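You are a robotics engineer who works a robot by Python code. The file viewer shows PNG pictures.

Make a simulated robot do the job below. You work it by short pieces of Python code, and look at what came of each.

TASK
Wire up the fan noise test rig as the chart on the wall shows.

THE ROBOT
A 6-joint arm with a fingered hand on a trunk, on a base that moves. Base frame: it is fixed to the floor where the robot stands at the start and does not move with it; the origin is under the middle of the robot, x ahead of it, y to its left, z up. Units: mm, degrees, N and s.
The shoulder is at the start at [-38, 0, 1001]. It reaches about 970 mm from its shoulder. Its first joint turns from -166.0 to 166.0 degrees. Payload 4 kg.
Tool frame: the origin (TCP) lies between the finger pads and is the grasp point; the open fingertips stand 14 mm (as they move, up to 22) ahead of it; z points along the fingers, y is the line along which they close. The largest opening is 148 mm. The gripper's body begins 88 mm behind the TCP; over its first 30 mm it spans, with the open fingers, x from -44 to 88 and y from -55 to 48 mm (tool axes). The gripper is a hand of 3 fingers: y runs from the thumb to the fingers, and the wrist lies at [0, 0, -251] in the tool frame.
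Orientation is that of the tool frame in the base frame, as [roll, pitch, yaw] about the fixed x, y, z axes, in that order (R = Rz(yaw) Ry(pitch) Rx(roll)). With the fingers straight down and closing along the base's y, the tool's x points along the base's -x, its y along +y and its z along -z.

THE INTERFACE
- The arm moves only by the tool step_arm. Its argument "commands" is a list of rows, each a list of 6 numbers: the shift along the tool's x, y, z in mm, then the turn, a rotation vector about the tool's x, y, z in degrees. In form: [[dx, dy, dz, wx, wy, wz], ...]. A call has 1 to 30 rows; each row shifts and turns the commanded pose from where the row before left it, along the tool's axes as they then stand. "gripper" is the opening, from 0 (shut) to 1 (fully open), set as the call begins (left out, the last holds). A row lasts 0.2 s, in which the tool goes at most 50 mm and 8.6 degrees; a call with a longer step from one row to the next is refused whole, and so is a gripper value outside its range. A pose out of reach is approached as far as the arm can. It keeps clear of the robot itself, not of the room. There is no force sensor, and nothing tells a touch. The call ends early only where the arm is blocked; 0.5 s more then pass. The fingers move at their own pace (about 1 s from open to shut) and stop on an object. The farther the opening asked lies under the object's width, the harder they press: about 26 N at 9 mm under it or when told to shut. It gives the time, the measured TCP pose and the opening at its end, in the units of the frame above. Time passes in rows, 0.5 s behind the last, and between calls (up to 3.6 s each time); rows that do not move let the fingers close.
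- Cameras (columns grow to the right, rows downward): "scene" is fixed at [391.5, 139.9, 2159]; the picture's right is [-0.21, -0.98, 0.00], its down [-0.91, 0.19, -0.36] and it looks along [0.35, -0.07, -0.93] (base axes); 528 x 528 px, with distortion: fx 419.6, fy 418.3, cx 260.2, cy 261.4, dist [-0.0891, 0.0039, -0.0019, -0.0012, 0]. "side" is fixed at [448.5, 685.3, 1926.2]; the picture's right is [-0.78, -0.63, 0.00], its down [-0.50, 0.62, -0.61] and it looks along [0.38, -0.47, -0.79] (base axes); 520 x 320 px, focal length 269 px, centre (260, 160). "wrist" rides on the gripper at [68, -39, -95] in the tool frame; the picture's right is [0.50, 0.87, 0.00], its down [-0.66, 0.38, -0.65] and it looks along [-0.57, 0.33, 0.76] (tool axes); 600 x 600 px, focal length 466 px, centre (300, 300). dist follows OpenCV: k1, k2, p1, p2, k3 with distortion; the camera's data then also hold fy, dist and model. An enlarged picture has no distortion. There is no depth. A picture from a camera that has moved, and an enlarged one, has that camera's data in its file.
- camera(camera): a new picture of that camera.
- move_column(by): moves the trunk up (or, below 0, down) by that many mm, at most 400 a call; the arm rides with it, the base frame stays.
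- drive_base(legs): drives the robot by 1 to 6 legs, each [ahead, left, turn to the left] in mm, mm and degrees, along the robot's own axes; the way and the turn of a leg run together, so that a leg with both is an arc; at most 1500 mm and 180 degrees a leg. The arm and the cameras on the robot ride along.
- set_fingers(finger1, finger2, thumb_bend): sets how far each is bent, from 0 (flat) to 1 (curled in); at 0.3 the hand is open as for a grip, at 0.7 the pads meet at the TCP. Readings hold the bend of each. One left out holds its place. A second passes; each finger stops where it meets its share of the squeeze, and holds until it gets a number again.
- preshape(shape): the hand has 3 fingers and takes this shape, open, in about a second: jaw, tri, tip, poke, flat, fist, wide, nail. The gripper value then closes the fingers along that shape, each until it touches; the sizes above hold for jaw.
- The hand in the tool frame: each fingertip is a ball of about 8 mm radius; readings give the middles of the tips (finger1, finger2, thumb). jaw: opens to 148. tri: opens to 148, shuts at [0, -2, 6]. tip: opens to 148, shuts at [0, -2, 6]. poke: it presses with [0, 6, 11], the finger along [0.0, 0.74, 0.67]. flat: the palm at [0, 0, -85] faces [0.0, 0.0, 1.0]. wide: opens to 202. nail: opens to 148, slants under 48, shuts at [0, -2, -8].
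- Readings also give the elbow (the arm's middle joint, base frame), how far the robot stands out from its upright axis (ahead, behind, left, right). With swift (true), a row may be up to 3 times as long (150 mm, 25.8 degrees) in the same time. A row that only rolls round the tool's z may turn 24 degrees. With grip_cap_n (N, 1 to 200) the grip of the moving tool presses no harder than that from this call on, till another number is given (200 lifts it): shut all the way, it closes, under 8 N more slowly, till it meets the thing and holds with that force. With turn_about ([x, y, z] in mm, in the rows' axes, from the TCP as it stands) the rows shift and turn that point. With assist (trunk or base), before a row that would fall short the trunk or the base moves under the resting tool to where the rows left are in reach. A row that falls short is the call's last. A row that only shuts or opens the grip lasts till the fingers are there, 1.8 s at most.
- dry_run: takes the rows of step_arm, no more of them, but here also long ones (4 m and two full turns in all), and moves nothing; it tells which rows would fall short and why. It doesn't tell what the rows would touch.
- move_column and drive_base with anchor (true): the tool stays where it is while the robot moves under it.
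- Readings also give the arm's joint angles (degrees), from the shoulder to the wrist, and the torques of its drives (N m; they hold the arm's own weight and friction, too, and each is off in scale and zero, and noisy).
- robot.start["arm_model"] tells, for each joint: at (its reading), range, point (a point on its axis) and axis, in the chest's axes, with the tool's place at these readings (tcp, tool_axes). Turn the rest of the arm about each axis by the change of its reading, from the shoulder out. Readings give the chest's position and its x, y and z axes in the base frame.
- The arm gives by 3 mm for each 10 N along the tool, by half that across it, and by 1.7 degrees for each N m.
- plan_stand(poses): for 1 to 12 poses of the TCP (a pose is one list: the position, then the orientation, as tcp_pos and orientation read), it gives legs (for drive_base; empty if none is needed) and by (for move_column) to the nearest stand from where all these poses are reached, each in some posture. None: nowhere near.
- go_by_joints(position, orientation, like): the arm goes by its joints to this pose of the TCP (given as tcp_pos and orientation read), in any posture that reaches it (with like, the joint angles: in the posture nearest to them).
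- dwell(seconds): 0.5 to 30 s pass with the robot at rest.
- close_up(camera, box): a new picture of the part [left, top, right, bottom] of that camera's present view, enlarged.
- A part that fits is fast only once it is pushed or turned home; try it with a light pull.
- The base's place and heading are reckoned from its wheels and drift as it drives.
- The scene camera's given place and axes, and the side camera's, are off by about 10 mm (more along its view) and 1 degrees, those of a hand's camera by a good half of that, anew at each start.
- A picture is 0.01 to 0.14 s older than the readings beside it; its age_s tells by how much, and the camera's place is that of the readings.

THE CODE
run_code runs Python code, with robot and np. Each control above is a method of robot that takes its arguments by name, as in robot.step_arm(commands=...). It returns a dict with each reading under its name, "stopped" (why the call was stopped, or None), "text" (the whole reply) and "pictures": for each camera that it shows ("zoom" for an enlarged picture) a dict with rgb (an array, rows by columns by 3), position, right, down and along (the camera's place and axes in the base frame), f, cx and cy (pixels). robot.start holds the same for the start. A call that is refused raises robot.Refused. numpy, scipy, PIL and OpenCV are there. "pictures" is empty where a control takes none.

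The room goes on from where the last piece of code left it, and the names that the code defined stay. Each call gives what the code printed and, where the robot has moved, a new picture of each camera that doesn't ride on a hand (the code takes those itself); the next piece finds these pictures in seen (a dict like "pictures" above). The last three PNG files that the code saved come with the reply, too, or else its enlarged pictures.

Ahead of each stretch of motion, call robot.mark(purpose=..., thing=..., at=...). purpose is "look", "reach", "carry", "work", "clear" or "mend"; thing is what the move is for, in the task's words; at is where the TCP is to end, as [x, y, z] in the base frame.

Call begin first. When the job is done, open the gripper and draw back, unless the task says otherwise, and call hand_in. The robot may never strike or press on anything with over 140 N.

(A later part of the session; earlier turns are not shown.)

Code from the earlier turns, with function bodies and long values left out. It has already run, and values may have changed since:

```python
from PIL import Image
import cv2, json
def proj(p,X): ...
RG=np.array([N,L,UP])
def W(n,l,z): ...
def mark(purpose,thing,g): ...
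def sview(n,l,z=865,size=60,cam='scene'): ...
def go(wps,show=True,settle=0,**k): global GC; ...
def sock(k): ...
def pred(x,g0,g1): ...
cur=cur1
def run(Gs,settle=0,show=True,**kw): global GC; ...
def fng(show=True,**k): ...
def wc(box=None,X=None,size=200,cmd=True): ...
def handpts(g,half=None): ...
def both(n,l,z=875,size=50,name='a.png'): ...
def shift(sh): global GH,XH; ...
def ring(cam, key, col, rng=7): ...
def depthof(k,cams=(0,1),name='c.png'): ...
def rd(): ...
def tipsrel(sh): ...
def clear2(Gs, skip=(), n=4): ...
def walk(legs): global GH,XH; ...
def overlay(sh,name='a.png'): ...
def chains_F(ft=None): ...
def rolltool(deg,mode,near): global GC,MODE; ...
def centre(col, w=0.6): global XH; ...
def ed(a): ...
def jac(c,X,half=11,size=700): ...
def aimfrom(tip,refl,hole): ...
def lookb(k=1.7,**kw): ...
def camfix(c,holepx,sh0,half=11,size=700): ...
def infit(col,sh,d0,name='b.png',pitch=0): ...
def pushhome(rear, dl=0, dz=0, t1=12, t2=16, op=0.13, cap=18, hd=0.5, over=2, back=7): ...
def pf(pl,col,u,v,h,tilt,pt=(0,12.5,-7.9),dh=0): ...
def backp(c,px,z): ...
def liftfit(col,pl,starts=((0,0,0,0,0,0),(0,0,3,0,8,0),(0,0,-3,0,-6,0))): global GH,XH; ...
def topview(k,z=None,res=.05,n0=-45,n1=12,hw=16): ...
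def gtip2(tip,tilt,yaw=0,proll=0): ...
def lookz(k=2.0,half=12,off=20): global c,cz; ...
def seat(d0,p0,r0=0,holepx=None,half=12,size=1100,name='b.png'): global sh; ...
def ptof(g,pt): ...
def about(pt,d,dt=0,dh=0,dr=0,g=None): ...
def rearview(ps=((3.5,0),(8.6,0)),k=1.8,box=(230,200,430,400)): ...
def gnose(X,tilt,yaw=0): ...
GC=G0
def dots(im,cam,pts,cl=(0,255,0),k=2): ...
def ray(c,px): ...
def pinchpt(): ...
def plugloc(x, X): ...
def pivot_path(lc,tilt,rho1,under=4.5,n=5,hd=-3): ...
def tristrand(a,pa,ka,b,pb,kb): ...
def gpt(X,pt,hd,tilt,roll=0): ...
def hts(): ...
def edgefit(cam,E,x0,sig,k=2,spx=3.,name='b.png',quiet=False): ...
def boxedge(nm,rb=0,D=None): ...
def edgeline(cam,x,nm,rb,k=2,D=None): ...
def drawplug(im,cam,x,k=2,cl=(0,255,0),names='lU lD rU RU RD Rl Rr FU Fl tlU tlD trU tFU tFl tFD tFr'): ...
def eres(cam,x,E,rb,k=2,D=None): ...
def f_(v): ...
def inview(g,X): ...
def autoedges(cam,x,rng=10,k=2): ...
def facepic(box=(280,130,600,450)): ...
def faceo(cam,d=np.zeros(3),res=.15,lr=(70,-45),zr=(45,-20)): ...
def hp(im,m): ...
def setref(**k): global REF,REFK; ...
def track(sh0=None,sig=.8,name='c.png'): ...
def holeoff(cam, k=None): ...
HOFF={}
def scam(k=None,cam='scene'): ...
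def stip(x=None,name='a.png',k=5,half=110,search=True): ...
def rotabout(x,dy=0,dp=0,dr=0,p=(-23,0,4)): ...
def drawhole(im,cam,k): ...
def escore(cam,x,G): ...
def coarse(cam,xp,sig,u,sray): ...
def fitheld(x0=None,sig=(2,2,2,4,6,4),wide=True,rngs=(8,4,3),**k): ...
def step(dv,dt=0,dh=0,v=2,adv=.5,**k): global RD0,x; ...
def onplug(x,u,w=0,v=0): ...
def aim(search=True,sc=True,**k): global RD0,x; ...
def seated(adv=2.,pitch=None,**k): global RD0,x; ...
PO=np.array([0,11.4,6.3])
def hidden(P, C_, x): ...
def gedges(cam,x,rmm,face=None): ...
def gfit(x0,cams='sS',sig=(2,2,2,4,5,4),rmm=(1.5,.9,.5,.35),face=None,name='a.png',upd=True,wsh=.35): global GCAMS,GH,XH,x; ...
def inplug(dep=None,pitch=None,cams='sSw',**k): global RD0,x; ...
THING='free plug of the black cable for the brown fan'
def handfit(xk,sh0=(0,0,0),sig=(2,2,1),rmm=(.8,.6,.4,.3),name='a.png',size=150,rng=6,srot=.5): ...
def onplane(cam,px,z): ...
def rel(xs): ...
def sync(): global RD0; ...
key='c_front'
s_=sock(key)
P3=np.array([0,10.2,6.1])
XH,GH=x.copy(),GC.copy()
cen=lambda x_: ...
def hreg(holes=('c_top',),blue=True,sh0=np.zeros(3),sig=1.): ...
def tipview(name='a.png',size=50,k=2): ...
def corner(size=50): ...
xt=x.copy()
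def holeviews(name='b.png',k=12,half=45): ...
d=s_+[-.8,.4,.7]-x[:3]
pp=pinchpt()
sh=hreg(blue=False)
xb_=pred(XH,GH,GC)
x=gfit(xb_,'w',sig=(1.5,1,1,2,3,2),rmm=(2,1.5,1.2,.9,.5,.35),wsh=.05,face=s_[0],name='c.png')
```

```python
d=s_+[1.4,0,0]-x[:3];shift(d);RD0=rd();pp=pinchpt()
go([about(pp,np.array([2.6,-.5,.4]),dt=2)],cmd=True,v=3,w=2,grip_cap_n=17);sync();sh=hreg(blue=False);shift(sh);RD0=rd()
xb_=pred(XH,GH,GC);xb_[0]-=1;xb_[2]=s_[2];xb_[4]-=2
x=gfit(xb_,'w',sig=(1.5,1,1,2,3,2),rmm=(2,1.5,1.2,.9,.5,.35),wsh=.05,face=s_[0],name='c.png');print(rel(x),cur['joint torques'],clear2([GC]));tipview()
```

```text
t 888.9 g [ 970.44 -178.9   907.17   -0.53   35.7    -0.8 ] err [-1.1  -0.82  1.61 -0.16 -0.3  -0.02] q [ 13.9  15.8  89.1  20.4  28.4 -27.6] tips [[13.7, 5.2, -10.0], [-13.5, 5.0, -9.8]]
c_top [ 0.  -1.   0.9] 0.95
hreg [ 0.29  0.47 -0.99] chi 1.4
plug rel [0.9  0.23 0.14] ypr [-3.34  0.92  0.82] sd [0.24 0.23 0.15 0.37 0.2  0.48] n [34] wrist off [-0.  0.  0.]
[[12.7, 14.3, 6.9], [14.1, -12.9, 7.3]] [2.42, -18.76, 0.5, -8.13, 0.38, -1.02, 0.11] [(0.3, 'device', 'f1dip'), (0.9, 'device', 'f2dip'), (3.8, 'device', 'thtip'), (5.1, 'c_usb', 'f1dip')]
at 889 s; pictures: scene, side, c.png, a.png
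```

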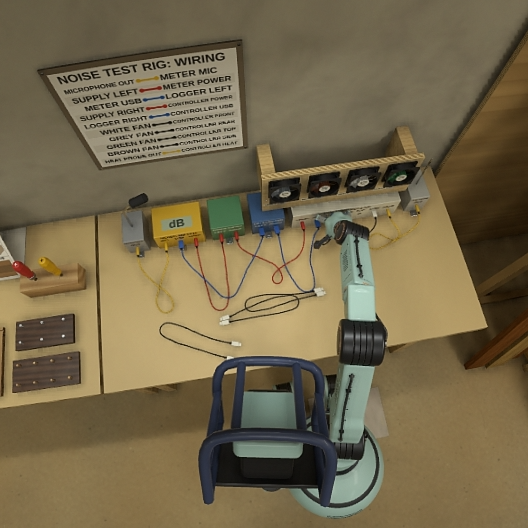

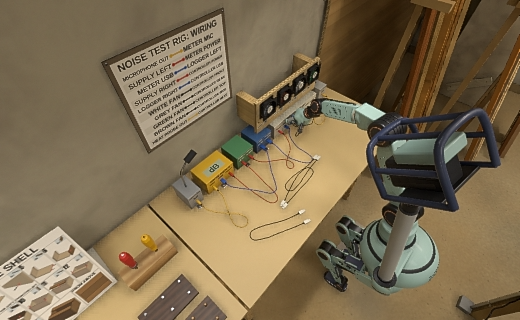

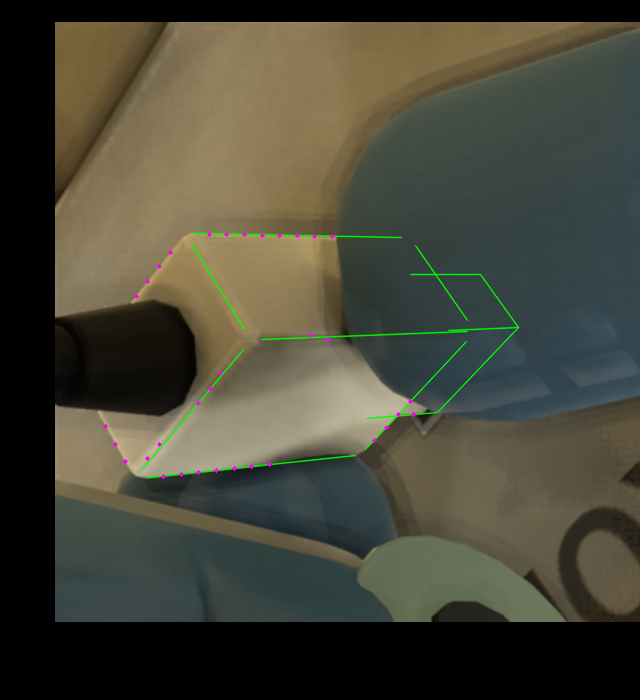

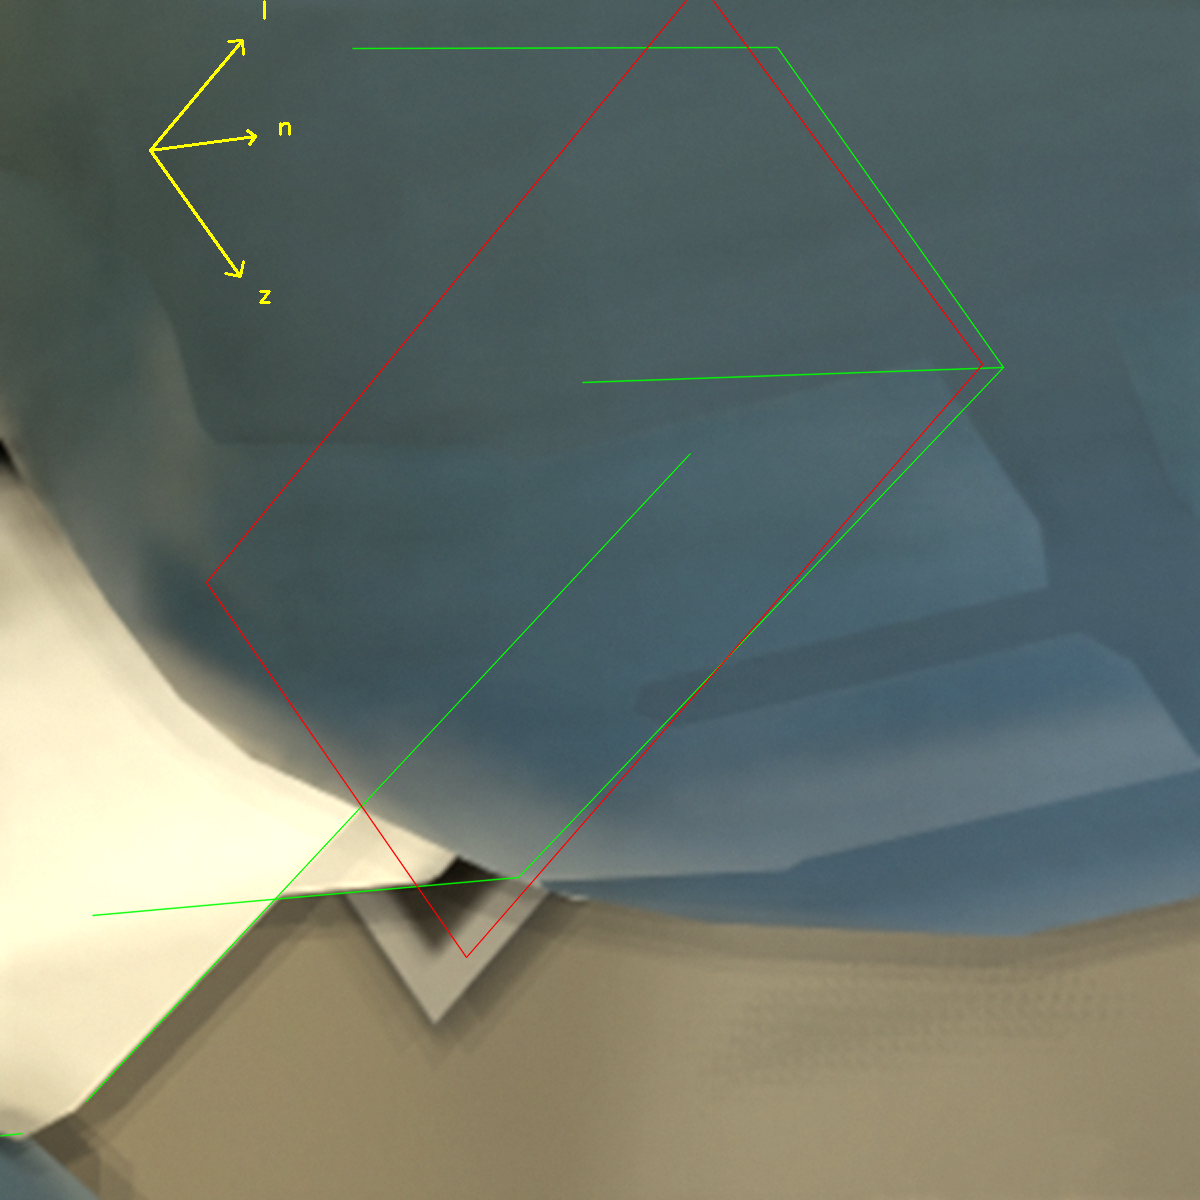

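```python
d=s_+[1.7,0,0]-x[:3];shift(d);RD0=rd();pp=pinchpt()
Gs=np.array([about(pp,np.array(d_,float),dt=t_) for d_,t_ in (((-.8,0,.8),0),((-5,0,12),1),((-14,0,28),5),((-22,0,36),9),((-24,0,38),10))])
mark('clear',THING,Gs[-1]);print(clear2(Gs[1:]))
run(Gs,gripper=.16,grip_cap_n=18);sync()
both(*(s_+[-25,0,-10]),40,'b.png')
c=wc(box=[0,0,600,600]);Image.fromarray(cv2.resize(np.clip(c['rgb']*1.3,0,255).astype(np.uint8),None,fx=2,fy=2,interpolation=cv2.INTER_CUBIC)).save('c.png')
```

```text
[(4.7, 'device', 'f1dip'), (5.2, 'device', 'f2dip'), (8.5, 'device', 'thtip'), (15.8, 'c_usb', 'f1dip')]
t 890.3 g [ 945.91 -178.77  944.85   -0.23   45.6    -0.9 ] err [-2.53 -0.8  -0.07  0.14 -0.4  -0.12] q [ 15.9   7.8 100.3  43.6  18.9 -51. ] tips [[16.7, 9.7, -8.5], [-18.4, 10.2, -8.8]]
at 890 s; pictures: scene, side, b.png, c.png
```

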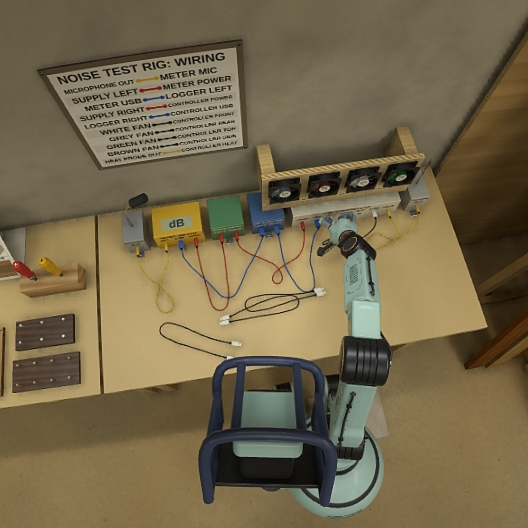

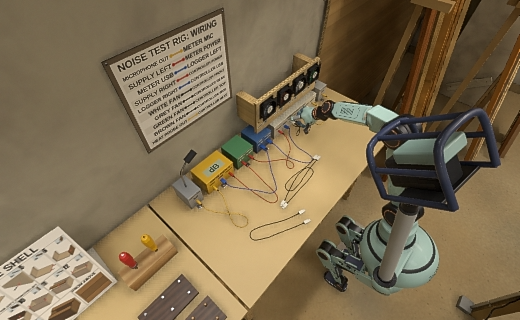

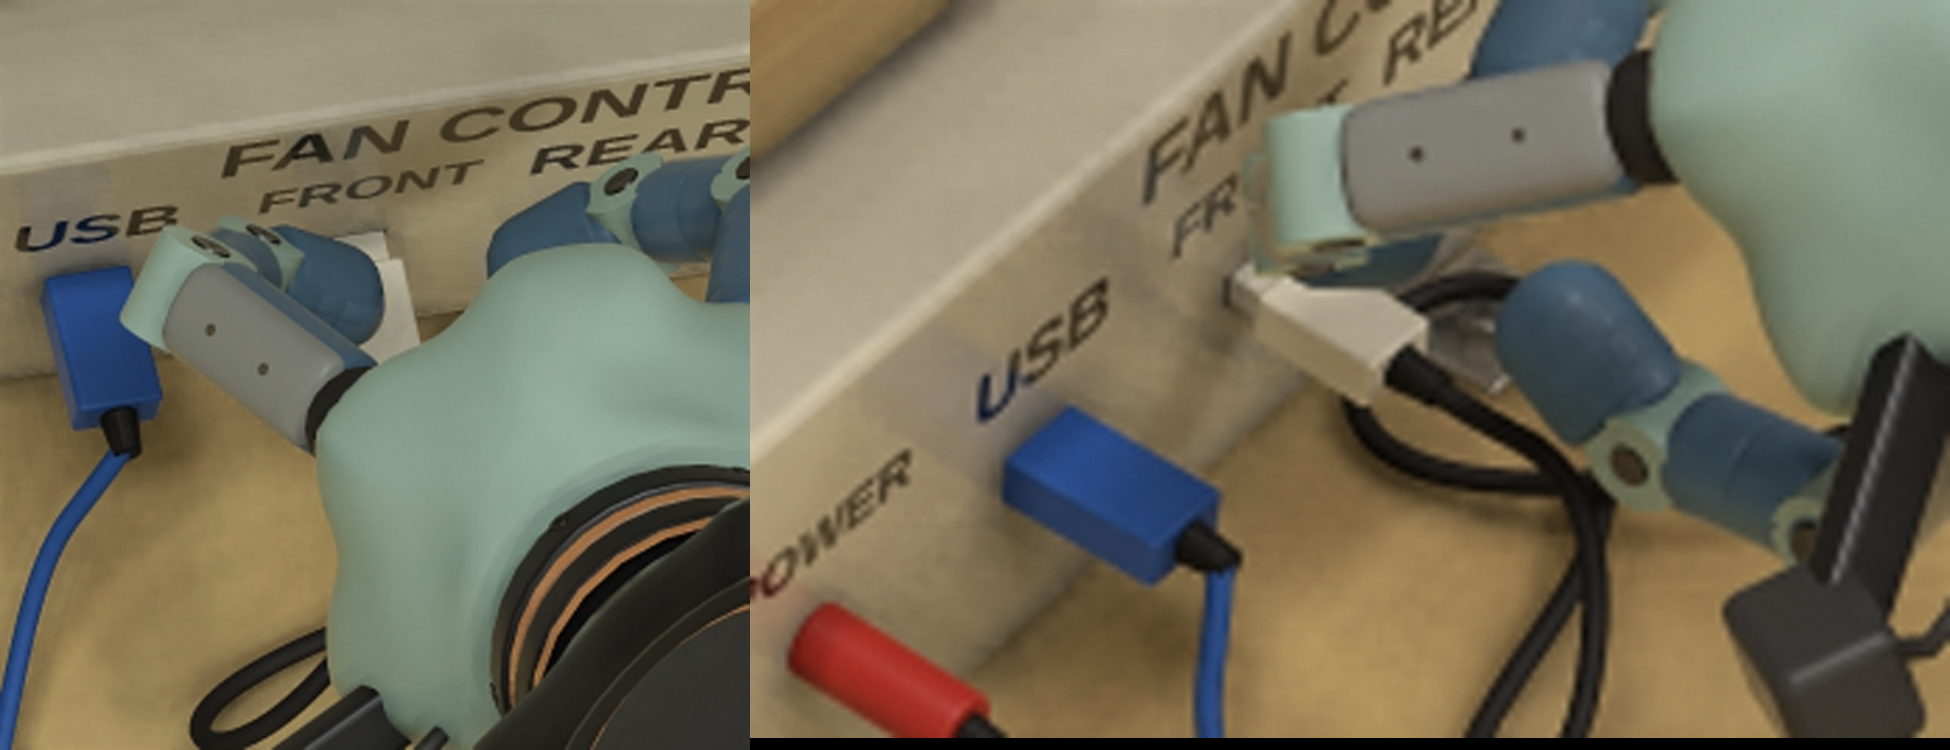

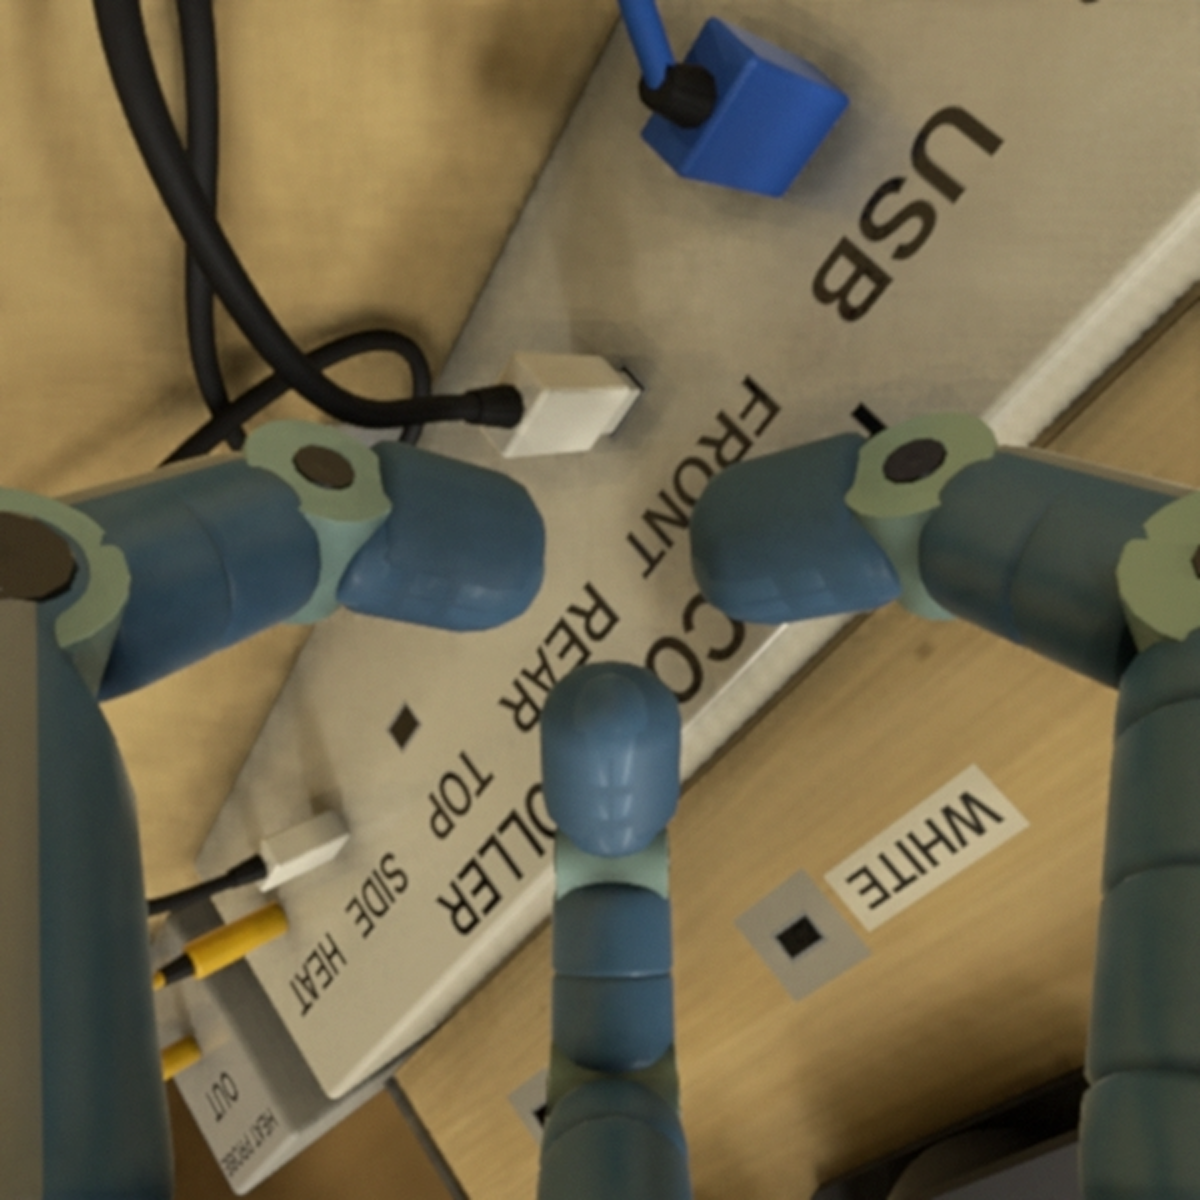

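```python
xk=gfit(np.r_[s_+[1.5,0,0],-2,1,0],'sS',sig=(1.5,.5,.5,4,6,3),rmm=(2,1.5,1.2,.9,.5,.35),face=s_[0],upd=False,name='b.png')
mark('reach',THING,gpt(onplug(xk,-2,4),PO,0,48))
fng(a=.63,b=.63,t=1);sync()
sh=handfit(xk,sig=(1.5,1.5,1.5),rng=2.4);sh2=hreg(sh0=sh,blue=False);print(hts(),rel(xk))
```

```text
plug rel [ 1.51 -0.38  0.05] ypr [-2.2  -0.12 -0.4 ] sd [0.07 0.1  0.18 0.32 0.53 0.71] n [20, 63] wrist off 
t 891.6 bend [0.7, 0.71, 0.93] [[11.8, 6.6, -0.8], [-10.8, 6.4, -1.9], [-0.2, 18.5, -28.6]] w 17.8
hand shift [ 0.63 -1.32 -0.32] rot [0.26 0.35 0.59] ray [ 0.77 -0.45 -0.46] n 65
c_top [ 0.   4.7 -3.3] 0.31
hreg [ 0.63 -1.32 -0.32] chi 0.0
[ 79.29  80.27 107.43] [[-3.7, 12.2, 38.5], [-3.9, -10.4, 39.2]]
at 892 s; pictures: scene, side, b.png, a.png
```

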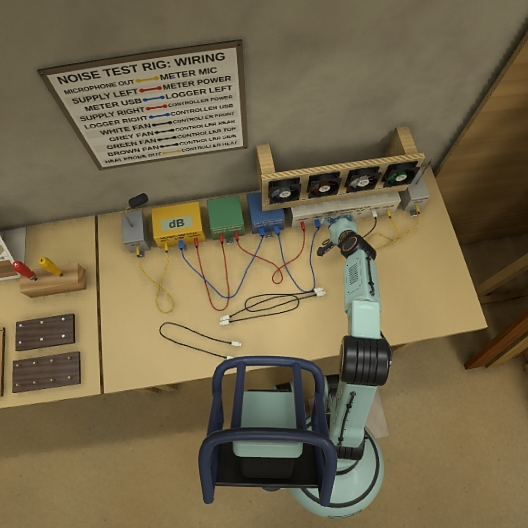

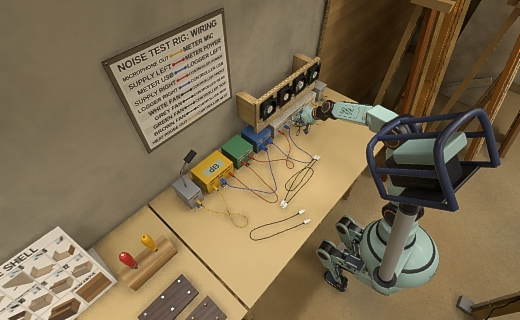

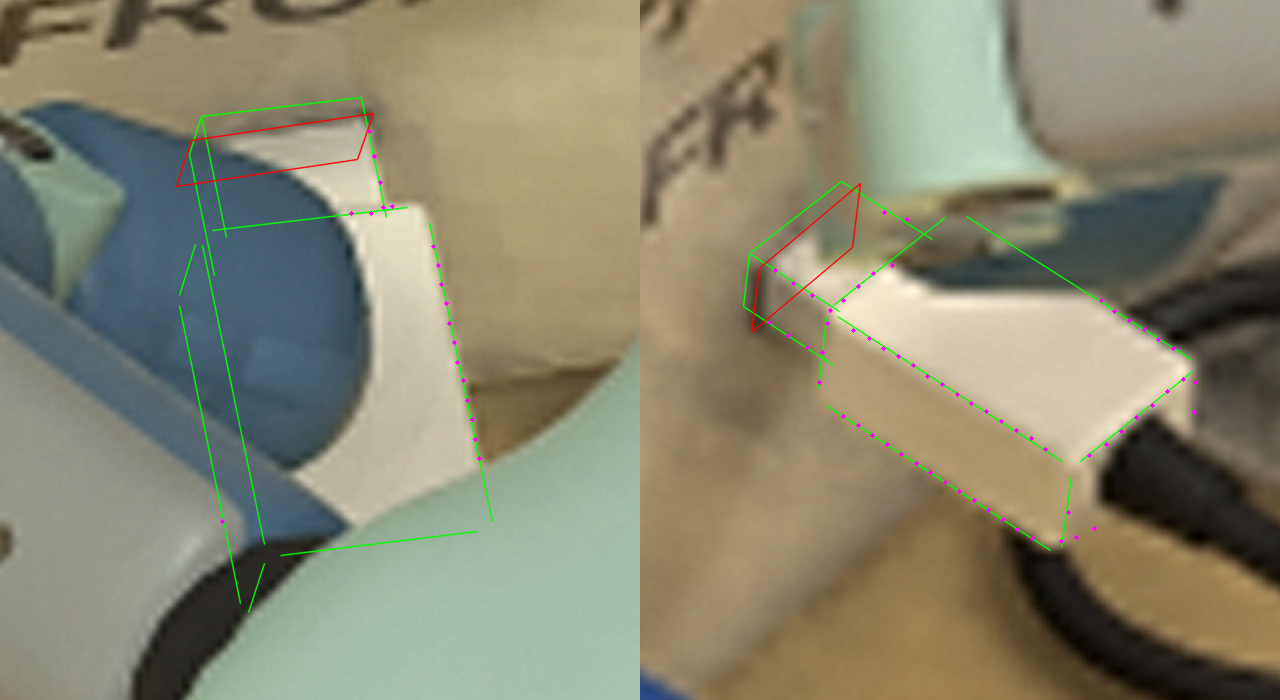

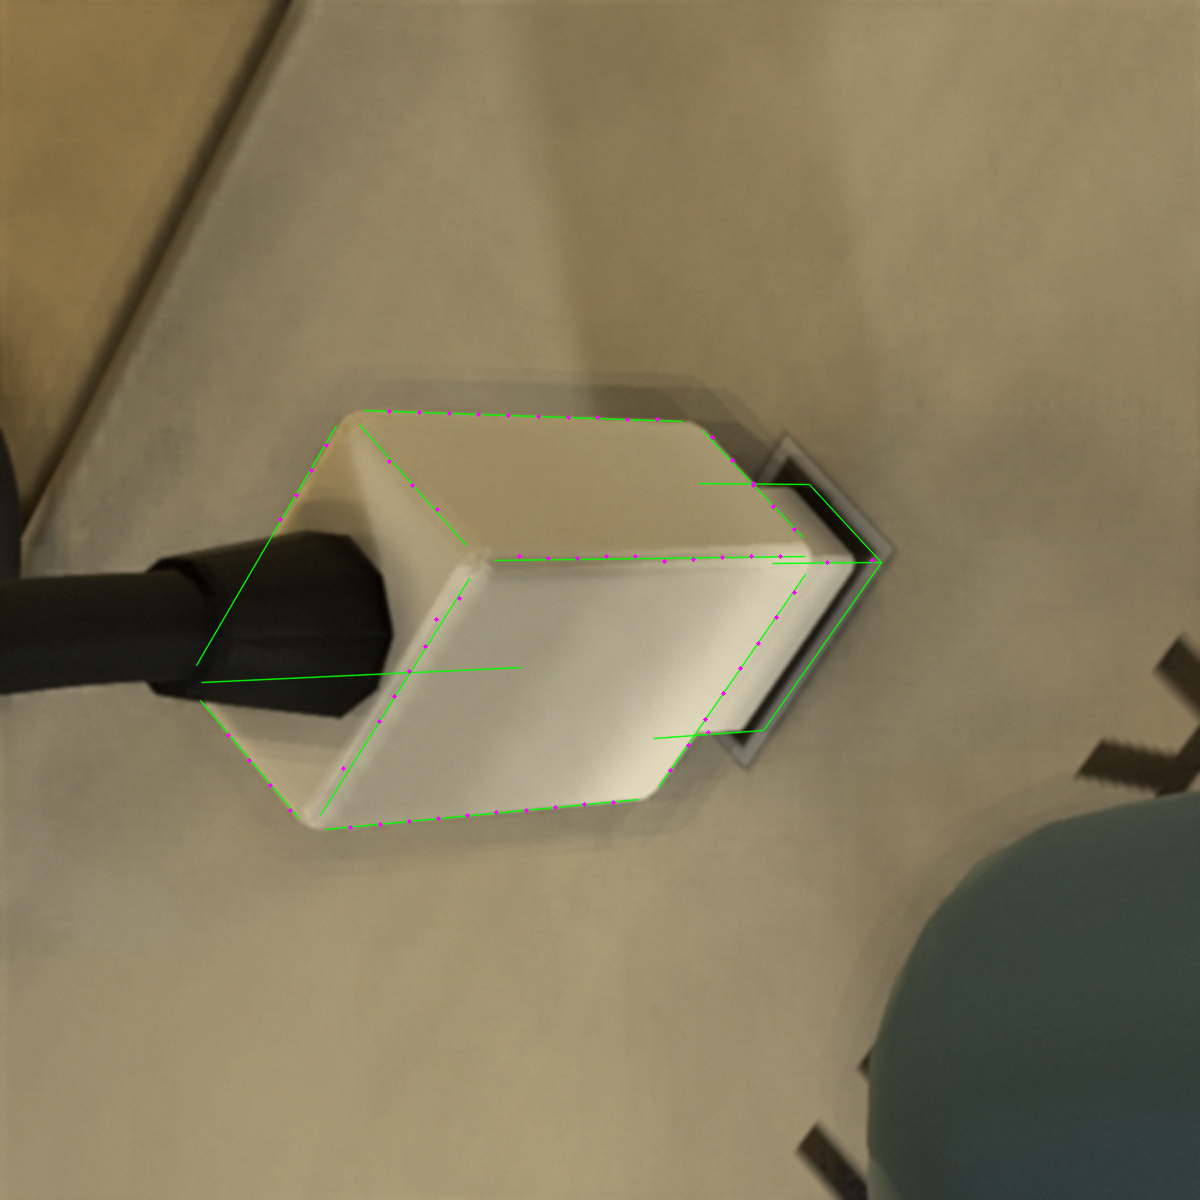

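```python
shift(sh);RD0=rd()
c=wc(box=[0,0,600,600]);cp=RG@c['position']
def raypt(c,px,dist):
    d=c['along']+c['right']*(px[0]-c['cx'])/c['f']+c['down']*(px[1]-c['cy'])/c['f'];return RG@(c['position']+d*dist)
cs=sview(*(s_+[-60,10,-15]),40,'side');im=cv2.resize(cs['rgb'],None,fx=2,fy=2,interpolation=cv2.INTER_CUBIC)
for i,px in enumerate(((420,409),(330,400),(262,325),(200,215),(150,110),(120,20))):
    P_=np.array([raypt(c,np.array(px)/2,d_) for d_ in range(50,141,10)]);uv=proj(cs,P_@RG)*2
    for j,p in enumerate(uv): cv2.circle(im,tuple(p.round().astype(int).tolist()),3 if j%3 else 5,(255,0,0) if i%2 else (0,255,0),-1)
    print(i,(P_[[0,3,6,9]]-s_).round().tolist())
Image.fromarray(im).save('a.png')
FT=[[18.2,10.4,6.2],[-18.2,10.4,6.2],[0.2,28,-39.5]]
for tl in (40,45):
    g=gpt(onplug(xk,-2.5,3.8),P3,xk[3],tl);print(tl,clear2([g]),[(nm,(p-s_).round()) for nm,p,r in handpts(g) if nm in('thpip','thdip','thbase','cam')])
FT=None
```

```text
0 [[-98.0, 43.0, 43.0], [-78.0, 26.0, 26.0], [-57.0, 10.0, 9.0], [-36.0, -6.0, -8.0]]
1 [[-101.0, 41.0, 39.0], [-82.0, 23.0, 21.0], [-63.0, 6.0, 2.0], [-44.0, -12.0, -17.0]]
2 [[-102.0, 41.0, 34.0], [-84.0, 24.0, 12.0], [-66.0, 7.0, -10.0], [-48.0, -10.0, -32.0]]
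3 [[-103.0, 43.0, 28.0], [-86.0, 28.0, 2.0], [-68.0, 12.0, -24.0], [-51.0, -3.0, -50.0]]
4 [[-104.0, 46.0, 22.0], [-86.0, 32.0, -7.0], [-69.0, 17.0, -36.0], [-52.0, 3.0, -66.0]]
5 [[-104.0, 48.0, 18.0], [-86.0, 35.0, -14.0], [-69.0, 22.0, -46.0], [-52.0, 10.0, -78.0]]
40 [(10.4, 'c_usb', 'f1tipdip'), (20.7, 'device', 'f1tip'), (22.2, 'device', 'f2tip'), (35.1, 'device', 'thtip')] [('thdip', array([-57.,   2.,  22.])), ('thpip', array([-90.,   3.,  13.])), ('thbase', array([-131.,    5.,   48.])), ('cam', array([-138.,   77.,   54.]))]
45 [(10.5, 'c_usb', 'f1tipdip'), (20.7, 'device', 'f1tip'), (22.2, 'device', 'f2tip'), (35.6, 'table', 'f1tip')] [('thdip', array([-59.,   2.,  20.])), ('thpip', array([-91.,   3.,   8.])), ('thbase', array([-134.,    5.,   39.])), ('cam', array([-142.,   77.,   44.]))]
at 892 s; pictures: a.png
```

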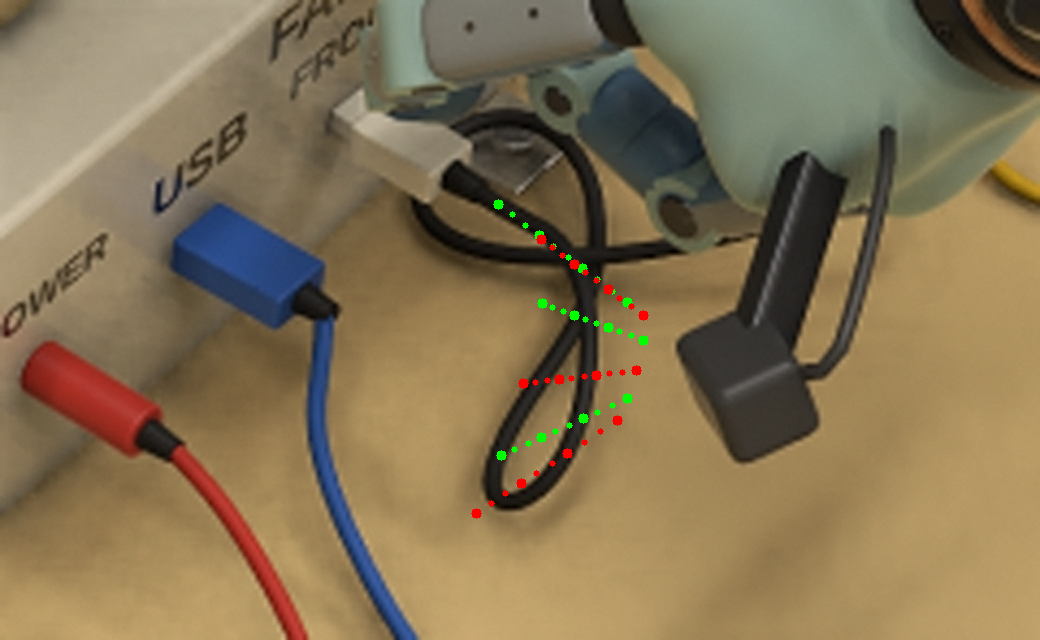

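```python
gF=gpt(onplug(xk,-1.8,3.0),P3,xk[3],45);gU=gpt(onplug(xk,-3,17),P3,xk[3],45)
go([gU],cmd=True,v=8);sync();print(cur['bend'],cur['fingertips'])
sh=handfit(xk,sig=(1,1,1),rng=2.4);shift(sh);RD0=rd();print(rel(xk))
```

```text
t 892.6 g [ 939.16 -177.94  926.06   -2.03   45.      0.2 ] err [-1.9   0.02  1.22  0.17  0.    0.2 ] q [ 15.4   8.1 102.9  46.1  16.6 -51.7] tips [[18.4, 11.1, 6.0], [-17.8, 11.6, 6.1]]
[0.63, 0.63, 1.0] [[18.4, 11.1, 6.0], [-17.8, 11.6, 6.1], [0.8, 28.5, -39.3]]
hand shift [0.17 0.91 0.69] rot [0.25 0.1  0.69] ray [ 0.8  -0.47 -0.36] n 48
[[-1.5, 19.0, 18.6], [-1.1, -17.2, 18.7]]
at 893 s; pictures: scene, side, a.png
```

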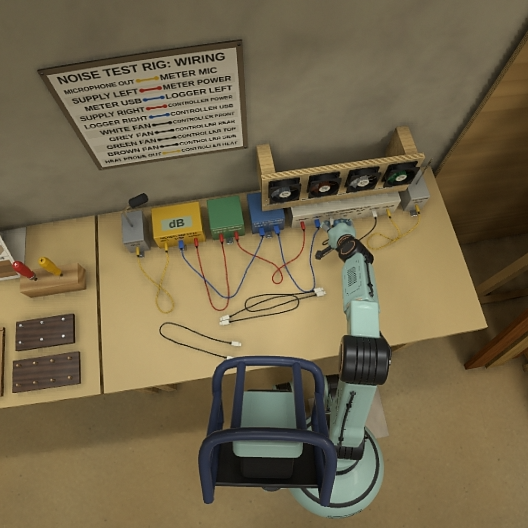

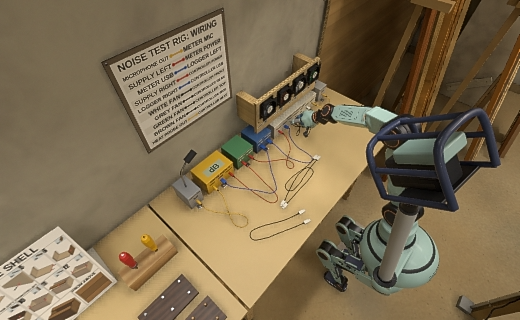

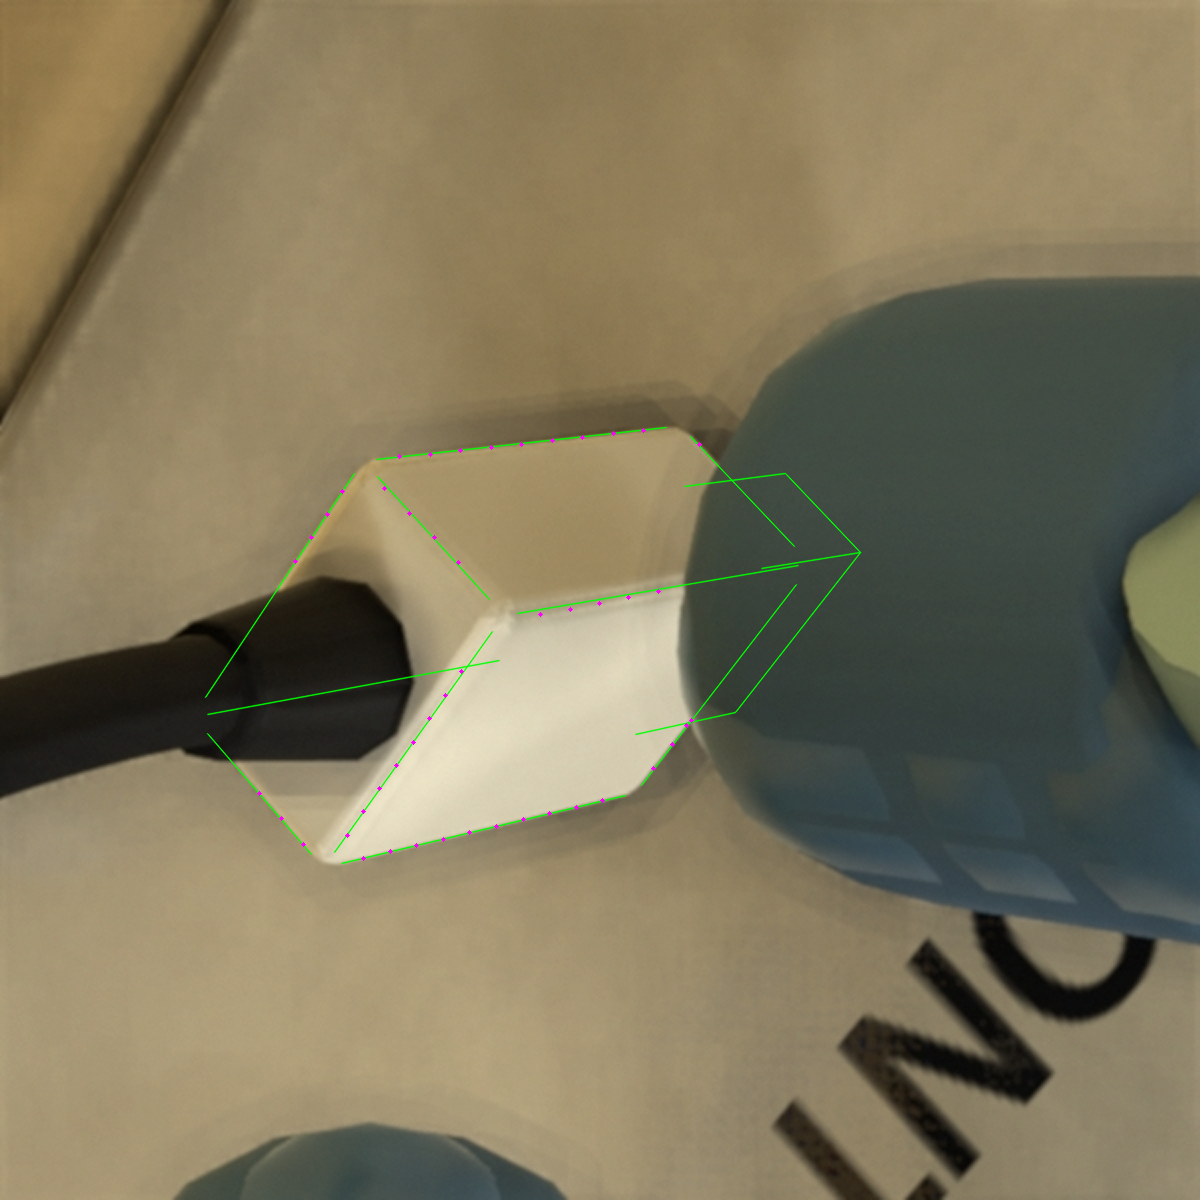

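```python
P3=np.array([0,10.5,6.1]);gF=gpt(onplug(xk,-2.2,2.9),P3,xk[3],45)
go([gF],cmd=True,v=6);sync()
sh=handfit(xk,sig=(1,1,1),rng=2.4);shift(sh);RD0=rd();print(rel(xk),plugloc(xk,ptof(GC,P3))+[30,0,0])
x=gfit(xk,'sS',sig=(1.5,.5,.5,4,6,3),rmm=(1.2,.9,.5,.35),face=s_[0],upd=False,name='b.png')
```

```text
t 893.6 g [ 939.81 -178.57  911.56   -1.93   44.9     0.  ] err [-1.8  -0.49  1.04  0.27 -0.1   0.  ] q [ 15.3   9.2 104.   52.   15.  -57.9] tips [[18.4, 11.1, 6.0], [-17.8, 11.6, 6.1]]
hand shift [-0.77  0.4  -1.22] rot [ 0.03 -0.07  0.65] ray [ 0.83 -0.49 -0.28] n 44
[[-1.6, 18.8, 2.9], [-1.2, -17.4, 3.0]] [-1.95  0.44  2.3 ]
plug rel [ 1.45 -0.34  0.07] ypr [-2.19 -0.24 -0.1 ] sd [0.06 0.07 0.15 0.24 0.53 0.48] n [66, 46] wrist off
at 894 s; pictures: scene, side, a.png, b.png
```

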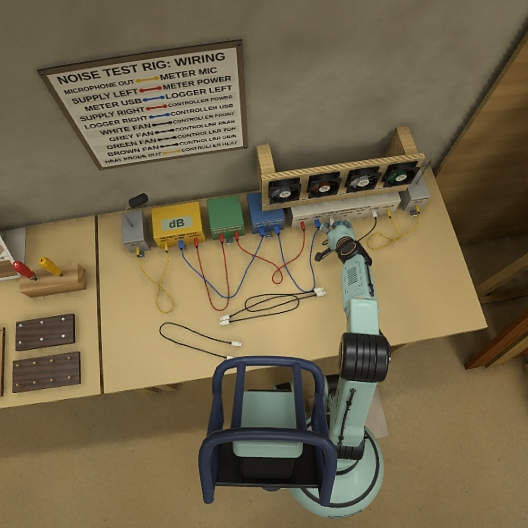

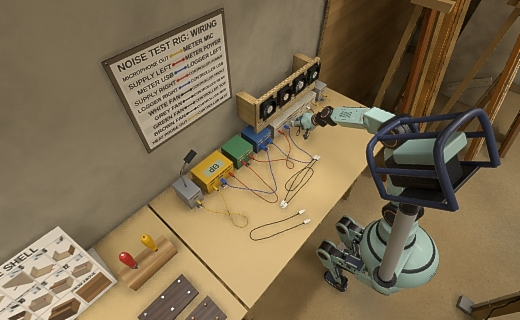

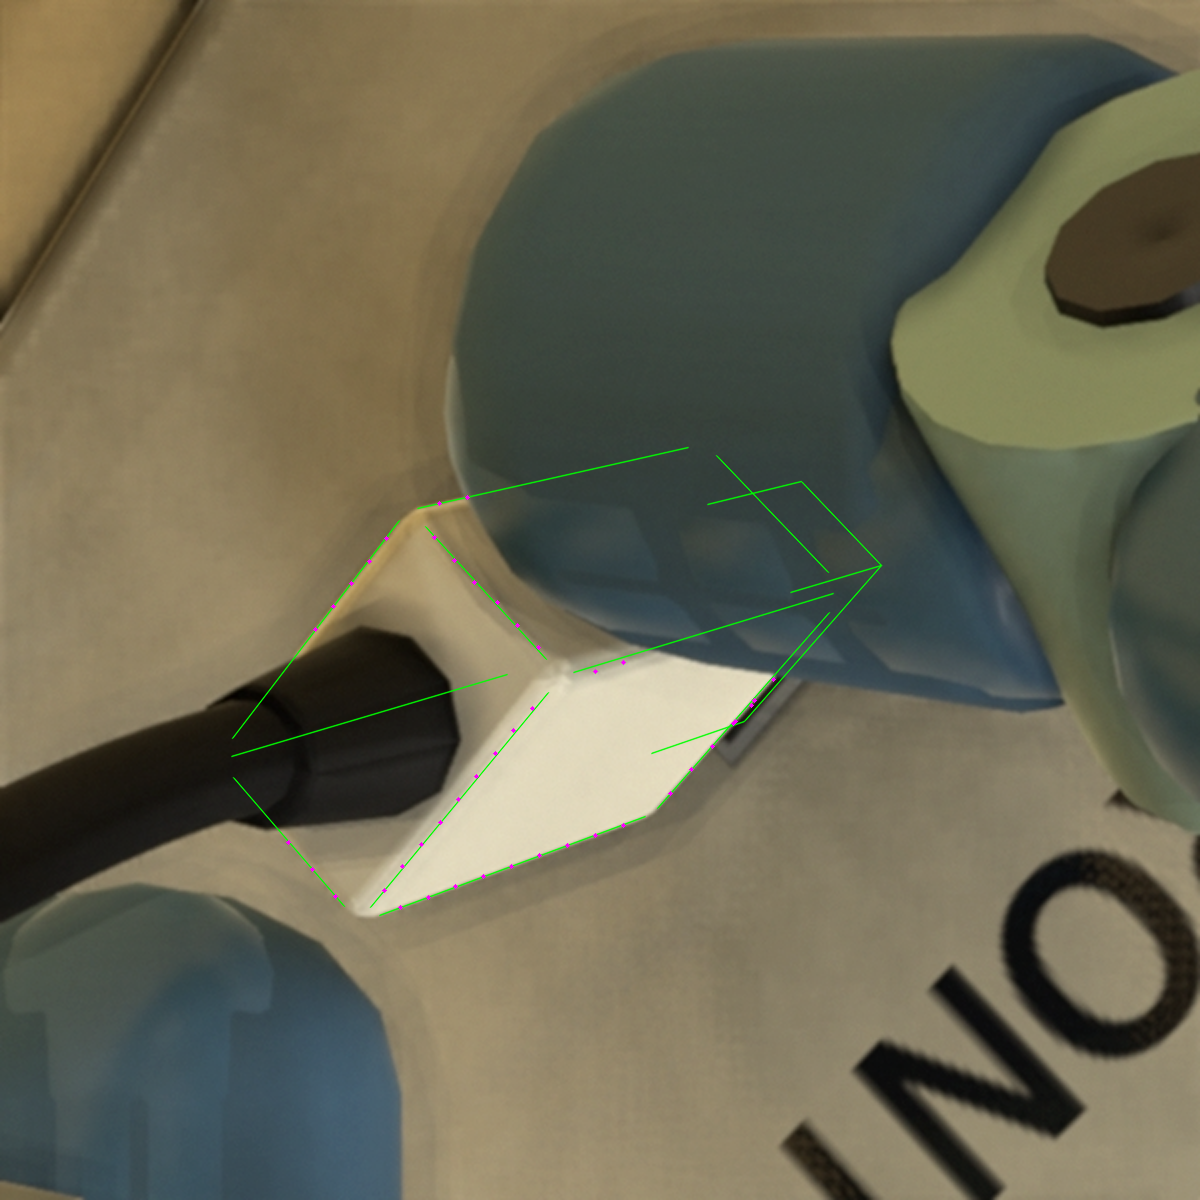

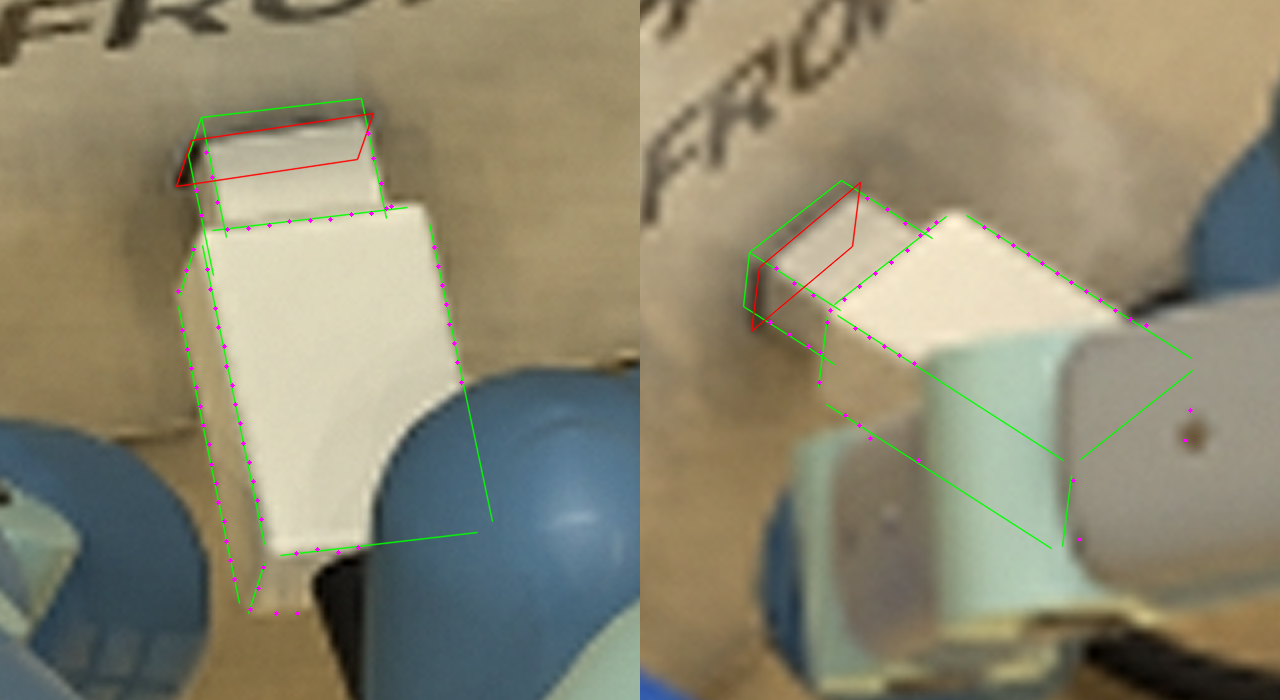

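```python
fng(a=.725,b=.725);sync();print(rel(xk),cur['joint torques'])
x=gfit(xk,'sS',sig=(2,1,1,4,6,4),rmm=(2,1.5,1.2,.9,.5,.35),face=s_[0],name='b.png');print(rel(x))
c=wc(X=W(*onplug(x,0)),size=200);Image.fromarray(np.clip(c['rgb']*1.3,0,255).astype(np.uint8)).resize((800,800)).save('c.png')
```

```text
t 894.8 bend [0.7, 0.7, 1.0] [[7.6, 3.0, 5.1], [-8.1, 3.1, 4.8], [-0.3, 27.9, -40.0]] w 37.2
[[-8.1, 8.0, -2.6], [-8.3, -7.7, -2.4]] [2.22, -17.5, 0.23, -7.31, 0.19, -0.44, 0.15]
plug rel [ 0.34 -0.07  0.14] ypr [-1.93  1.42  1.84] sd [0.06 0.08 0.17 0.29 0.59 0.46] n [57, 55] wrist off 
[[-7.0, 7.8, -1.9], [-7.2, -7.9, -1.2]]
at 895 s; pictures: scene, side, b.png, c.png
```

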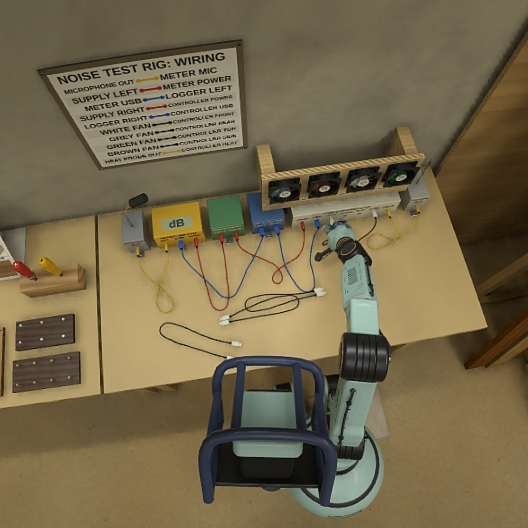

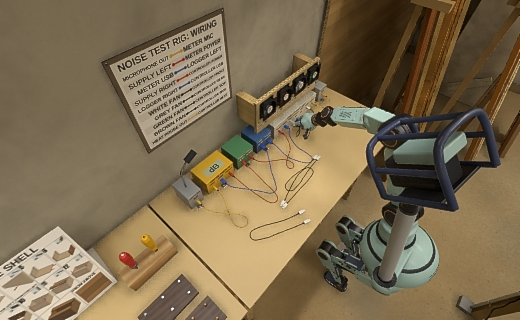

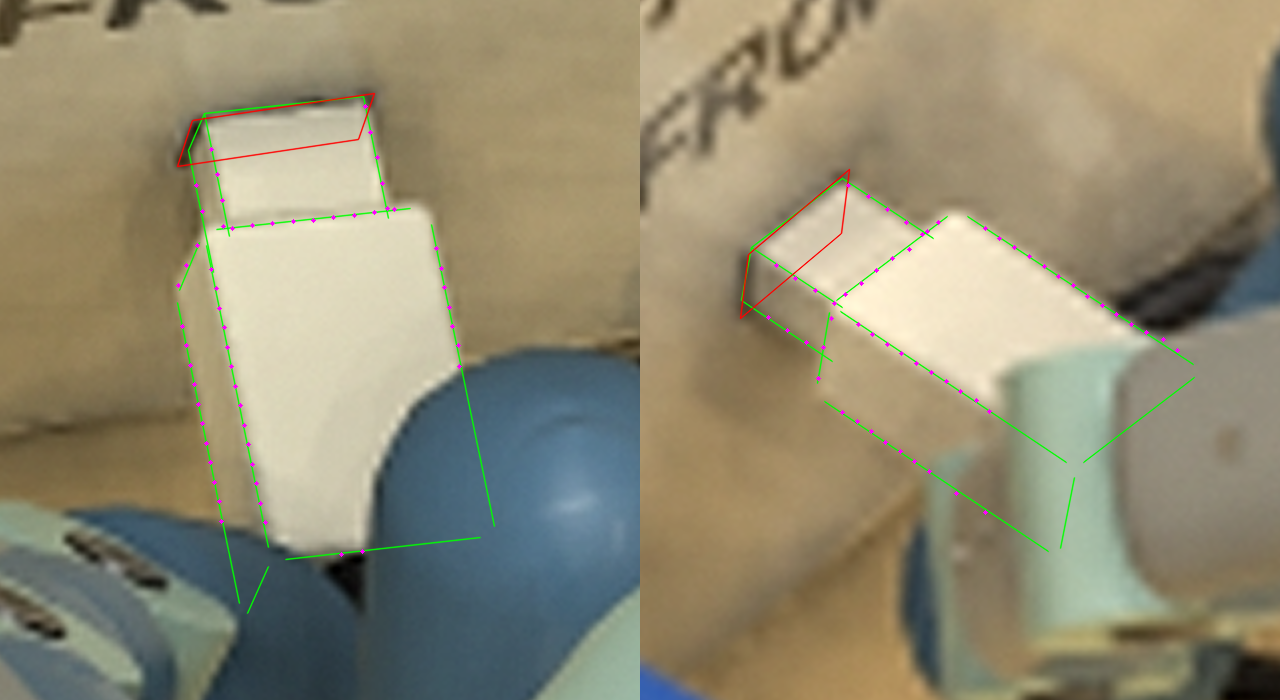

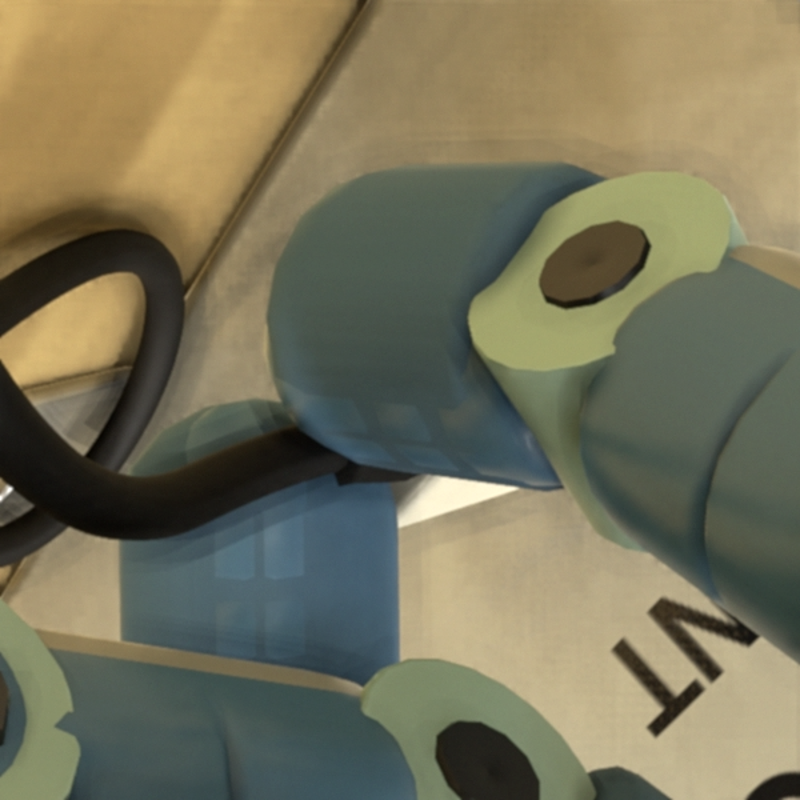

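```python
pp=pinchpt();mark('carry',THING,gtip2(sock('f_brown')+[-8,0,1],45,0))
go([about(pp,np.array([-4,0,.5])),about(pp,np.array([-12,2,6.]))],cmd=True,v=7);sync();print(cur['joint torques'])
x=gfit(pred(XH,GH,GC),'sS',sig=(2,2,2,4,6,4),rmm=(2,1.5,1.2,.9,.5,.35),face=s_[0],name='b.png');print(rel(x))
c=wc(X=W(*onplug(x,0)),size=200);Image.fromarray(np.clip(c['rgb']*1.3,0,255).astype(np.uint8)).resize((800,800)).save('c.png')
```

```text
t 895.8 g [ 927.77 -176.63  916.86   -2.03   45.      0.1 ] err [-1.91 -0.86  1.24  0.17  0.    0.1 ] q [ 15.5   7.2 106.   52.1  15.2 -58.1] tips [[7.6, 5.4, 4.9], [-8.1, 4.1, 5.4]]
[2.7, -16.69, 0.49, -7.08, 0.18, -0.37, 0.09]
plug rel [-11.66   0.51   4.82] ypr [-5.2  -9.22  3.9 ] sd [0.1  0.07 0.22 0.24 0.48 0.54] n [49, 26] wrist off 
[[-5.3, 6.9, -6.1], [-4.9, -8.9, -6.2]]
at 896 s; pictures: scene, side, b.png, c.png
```

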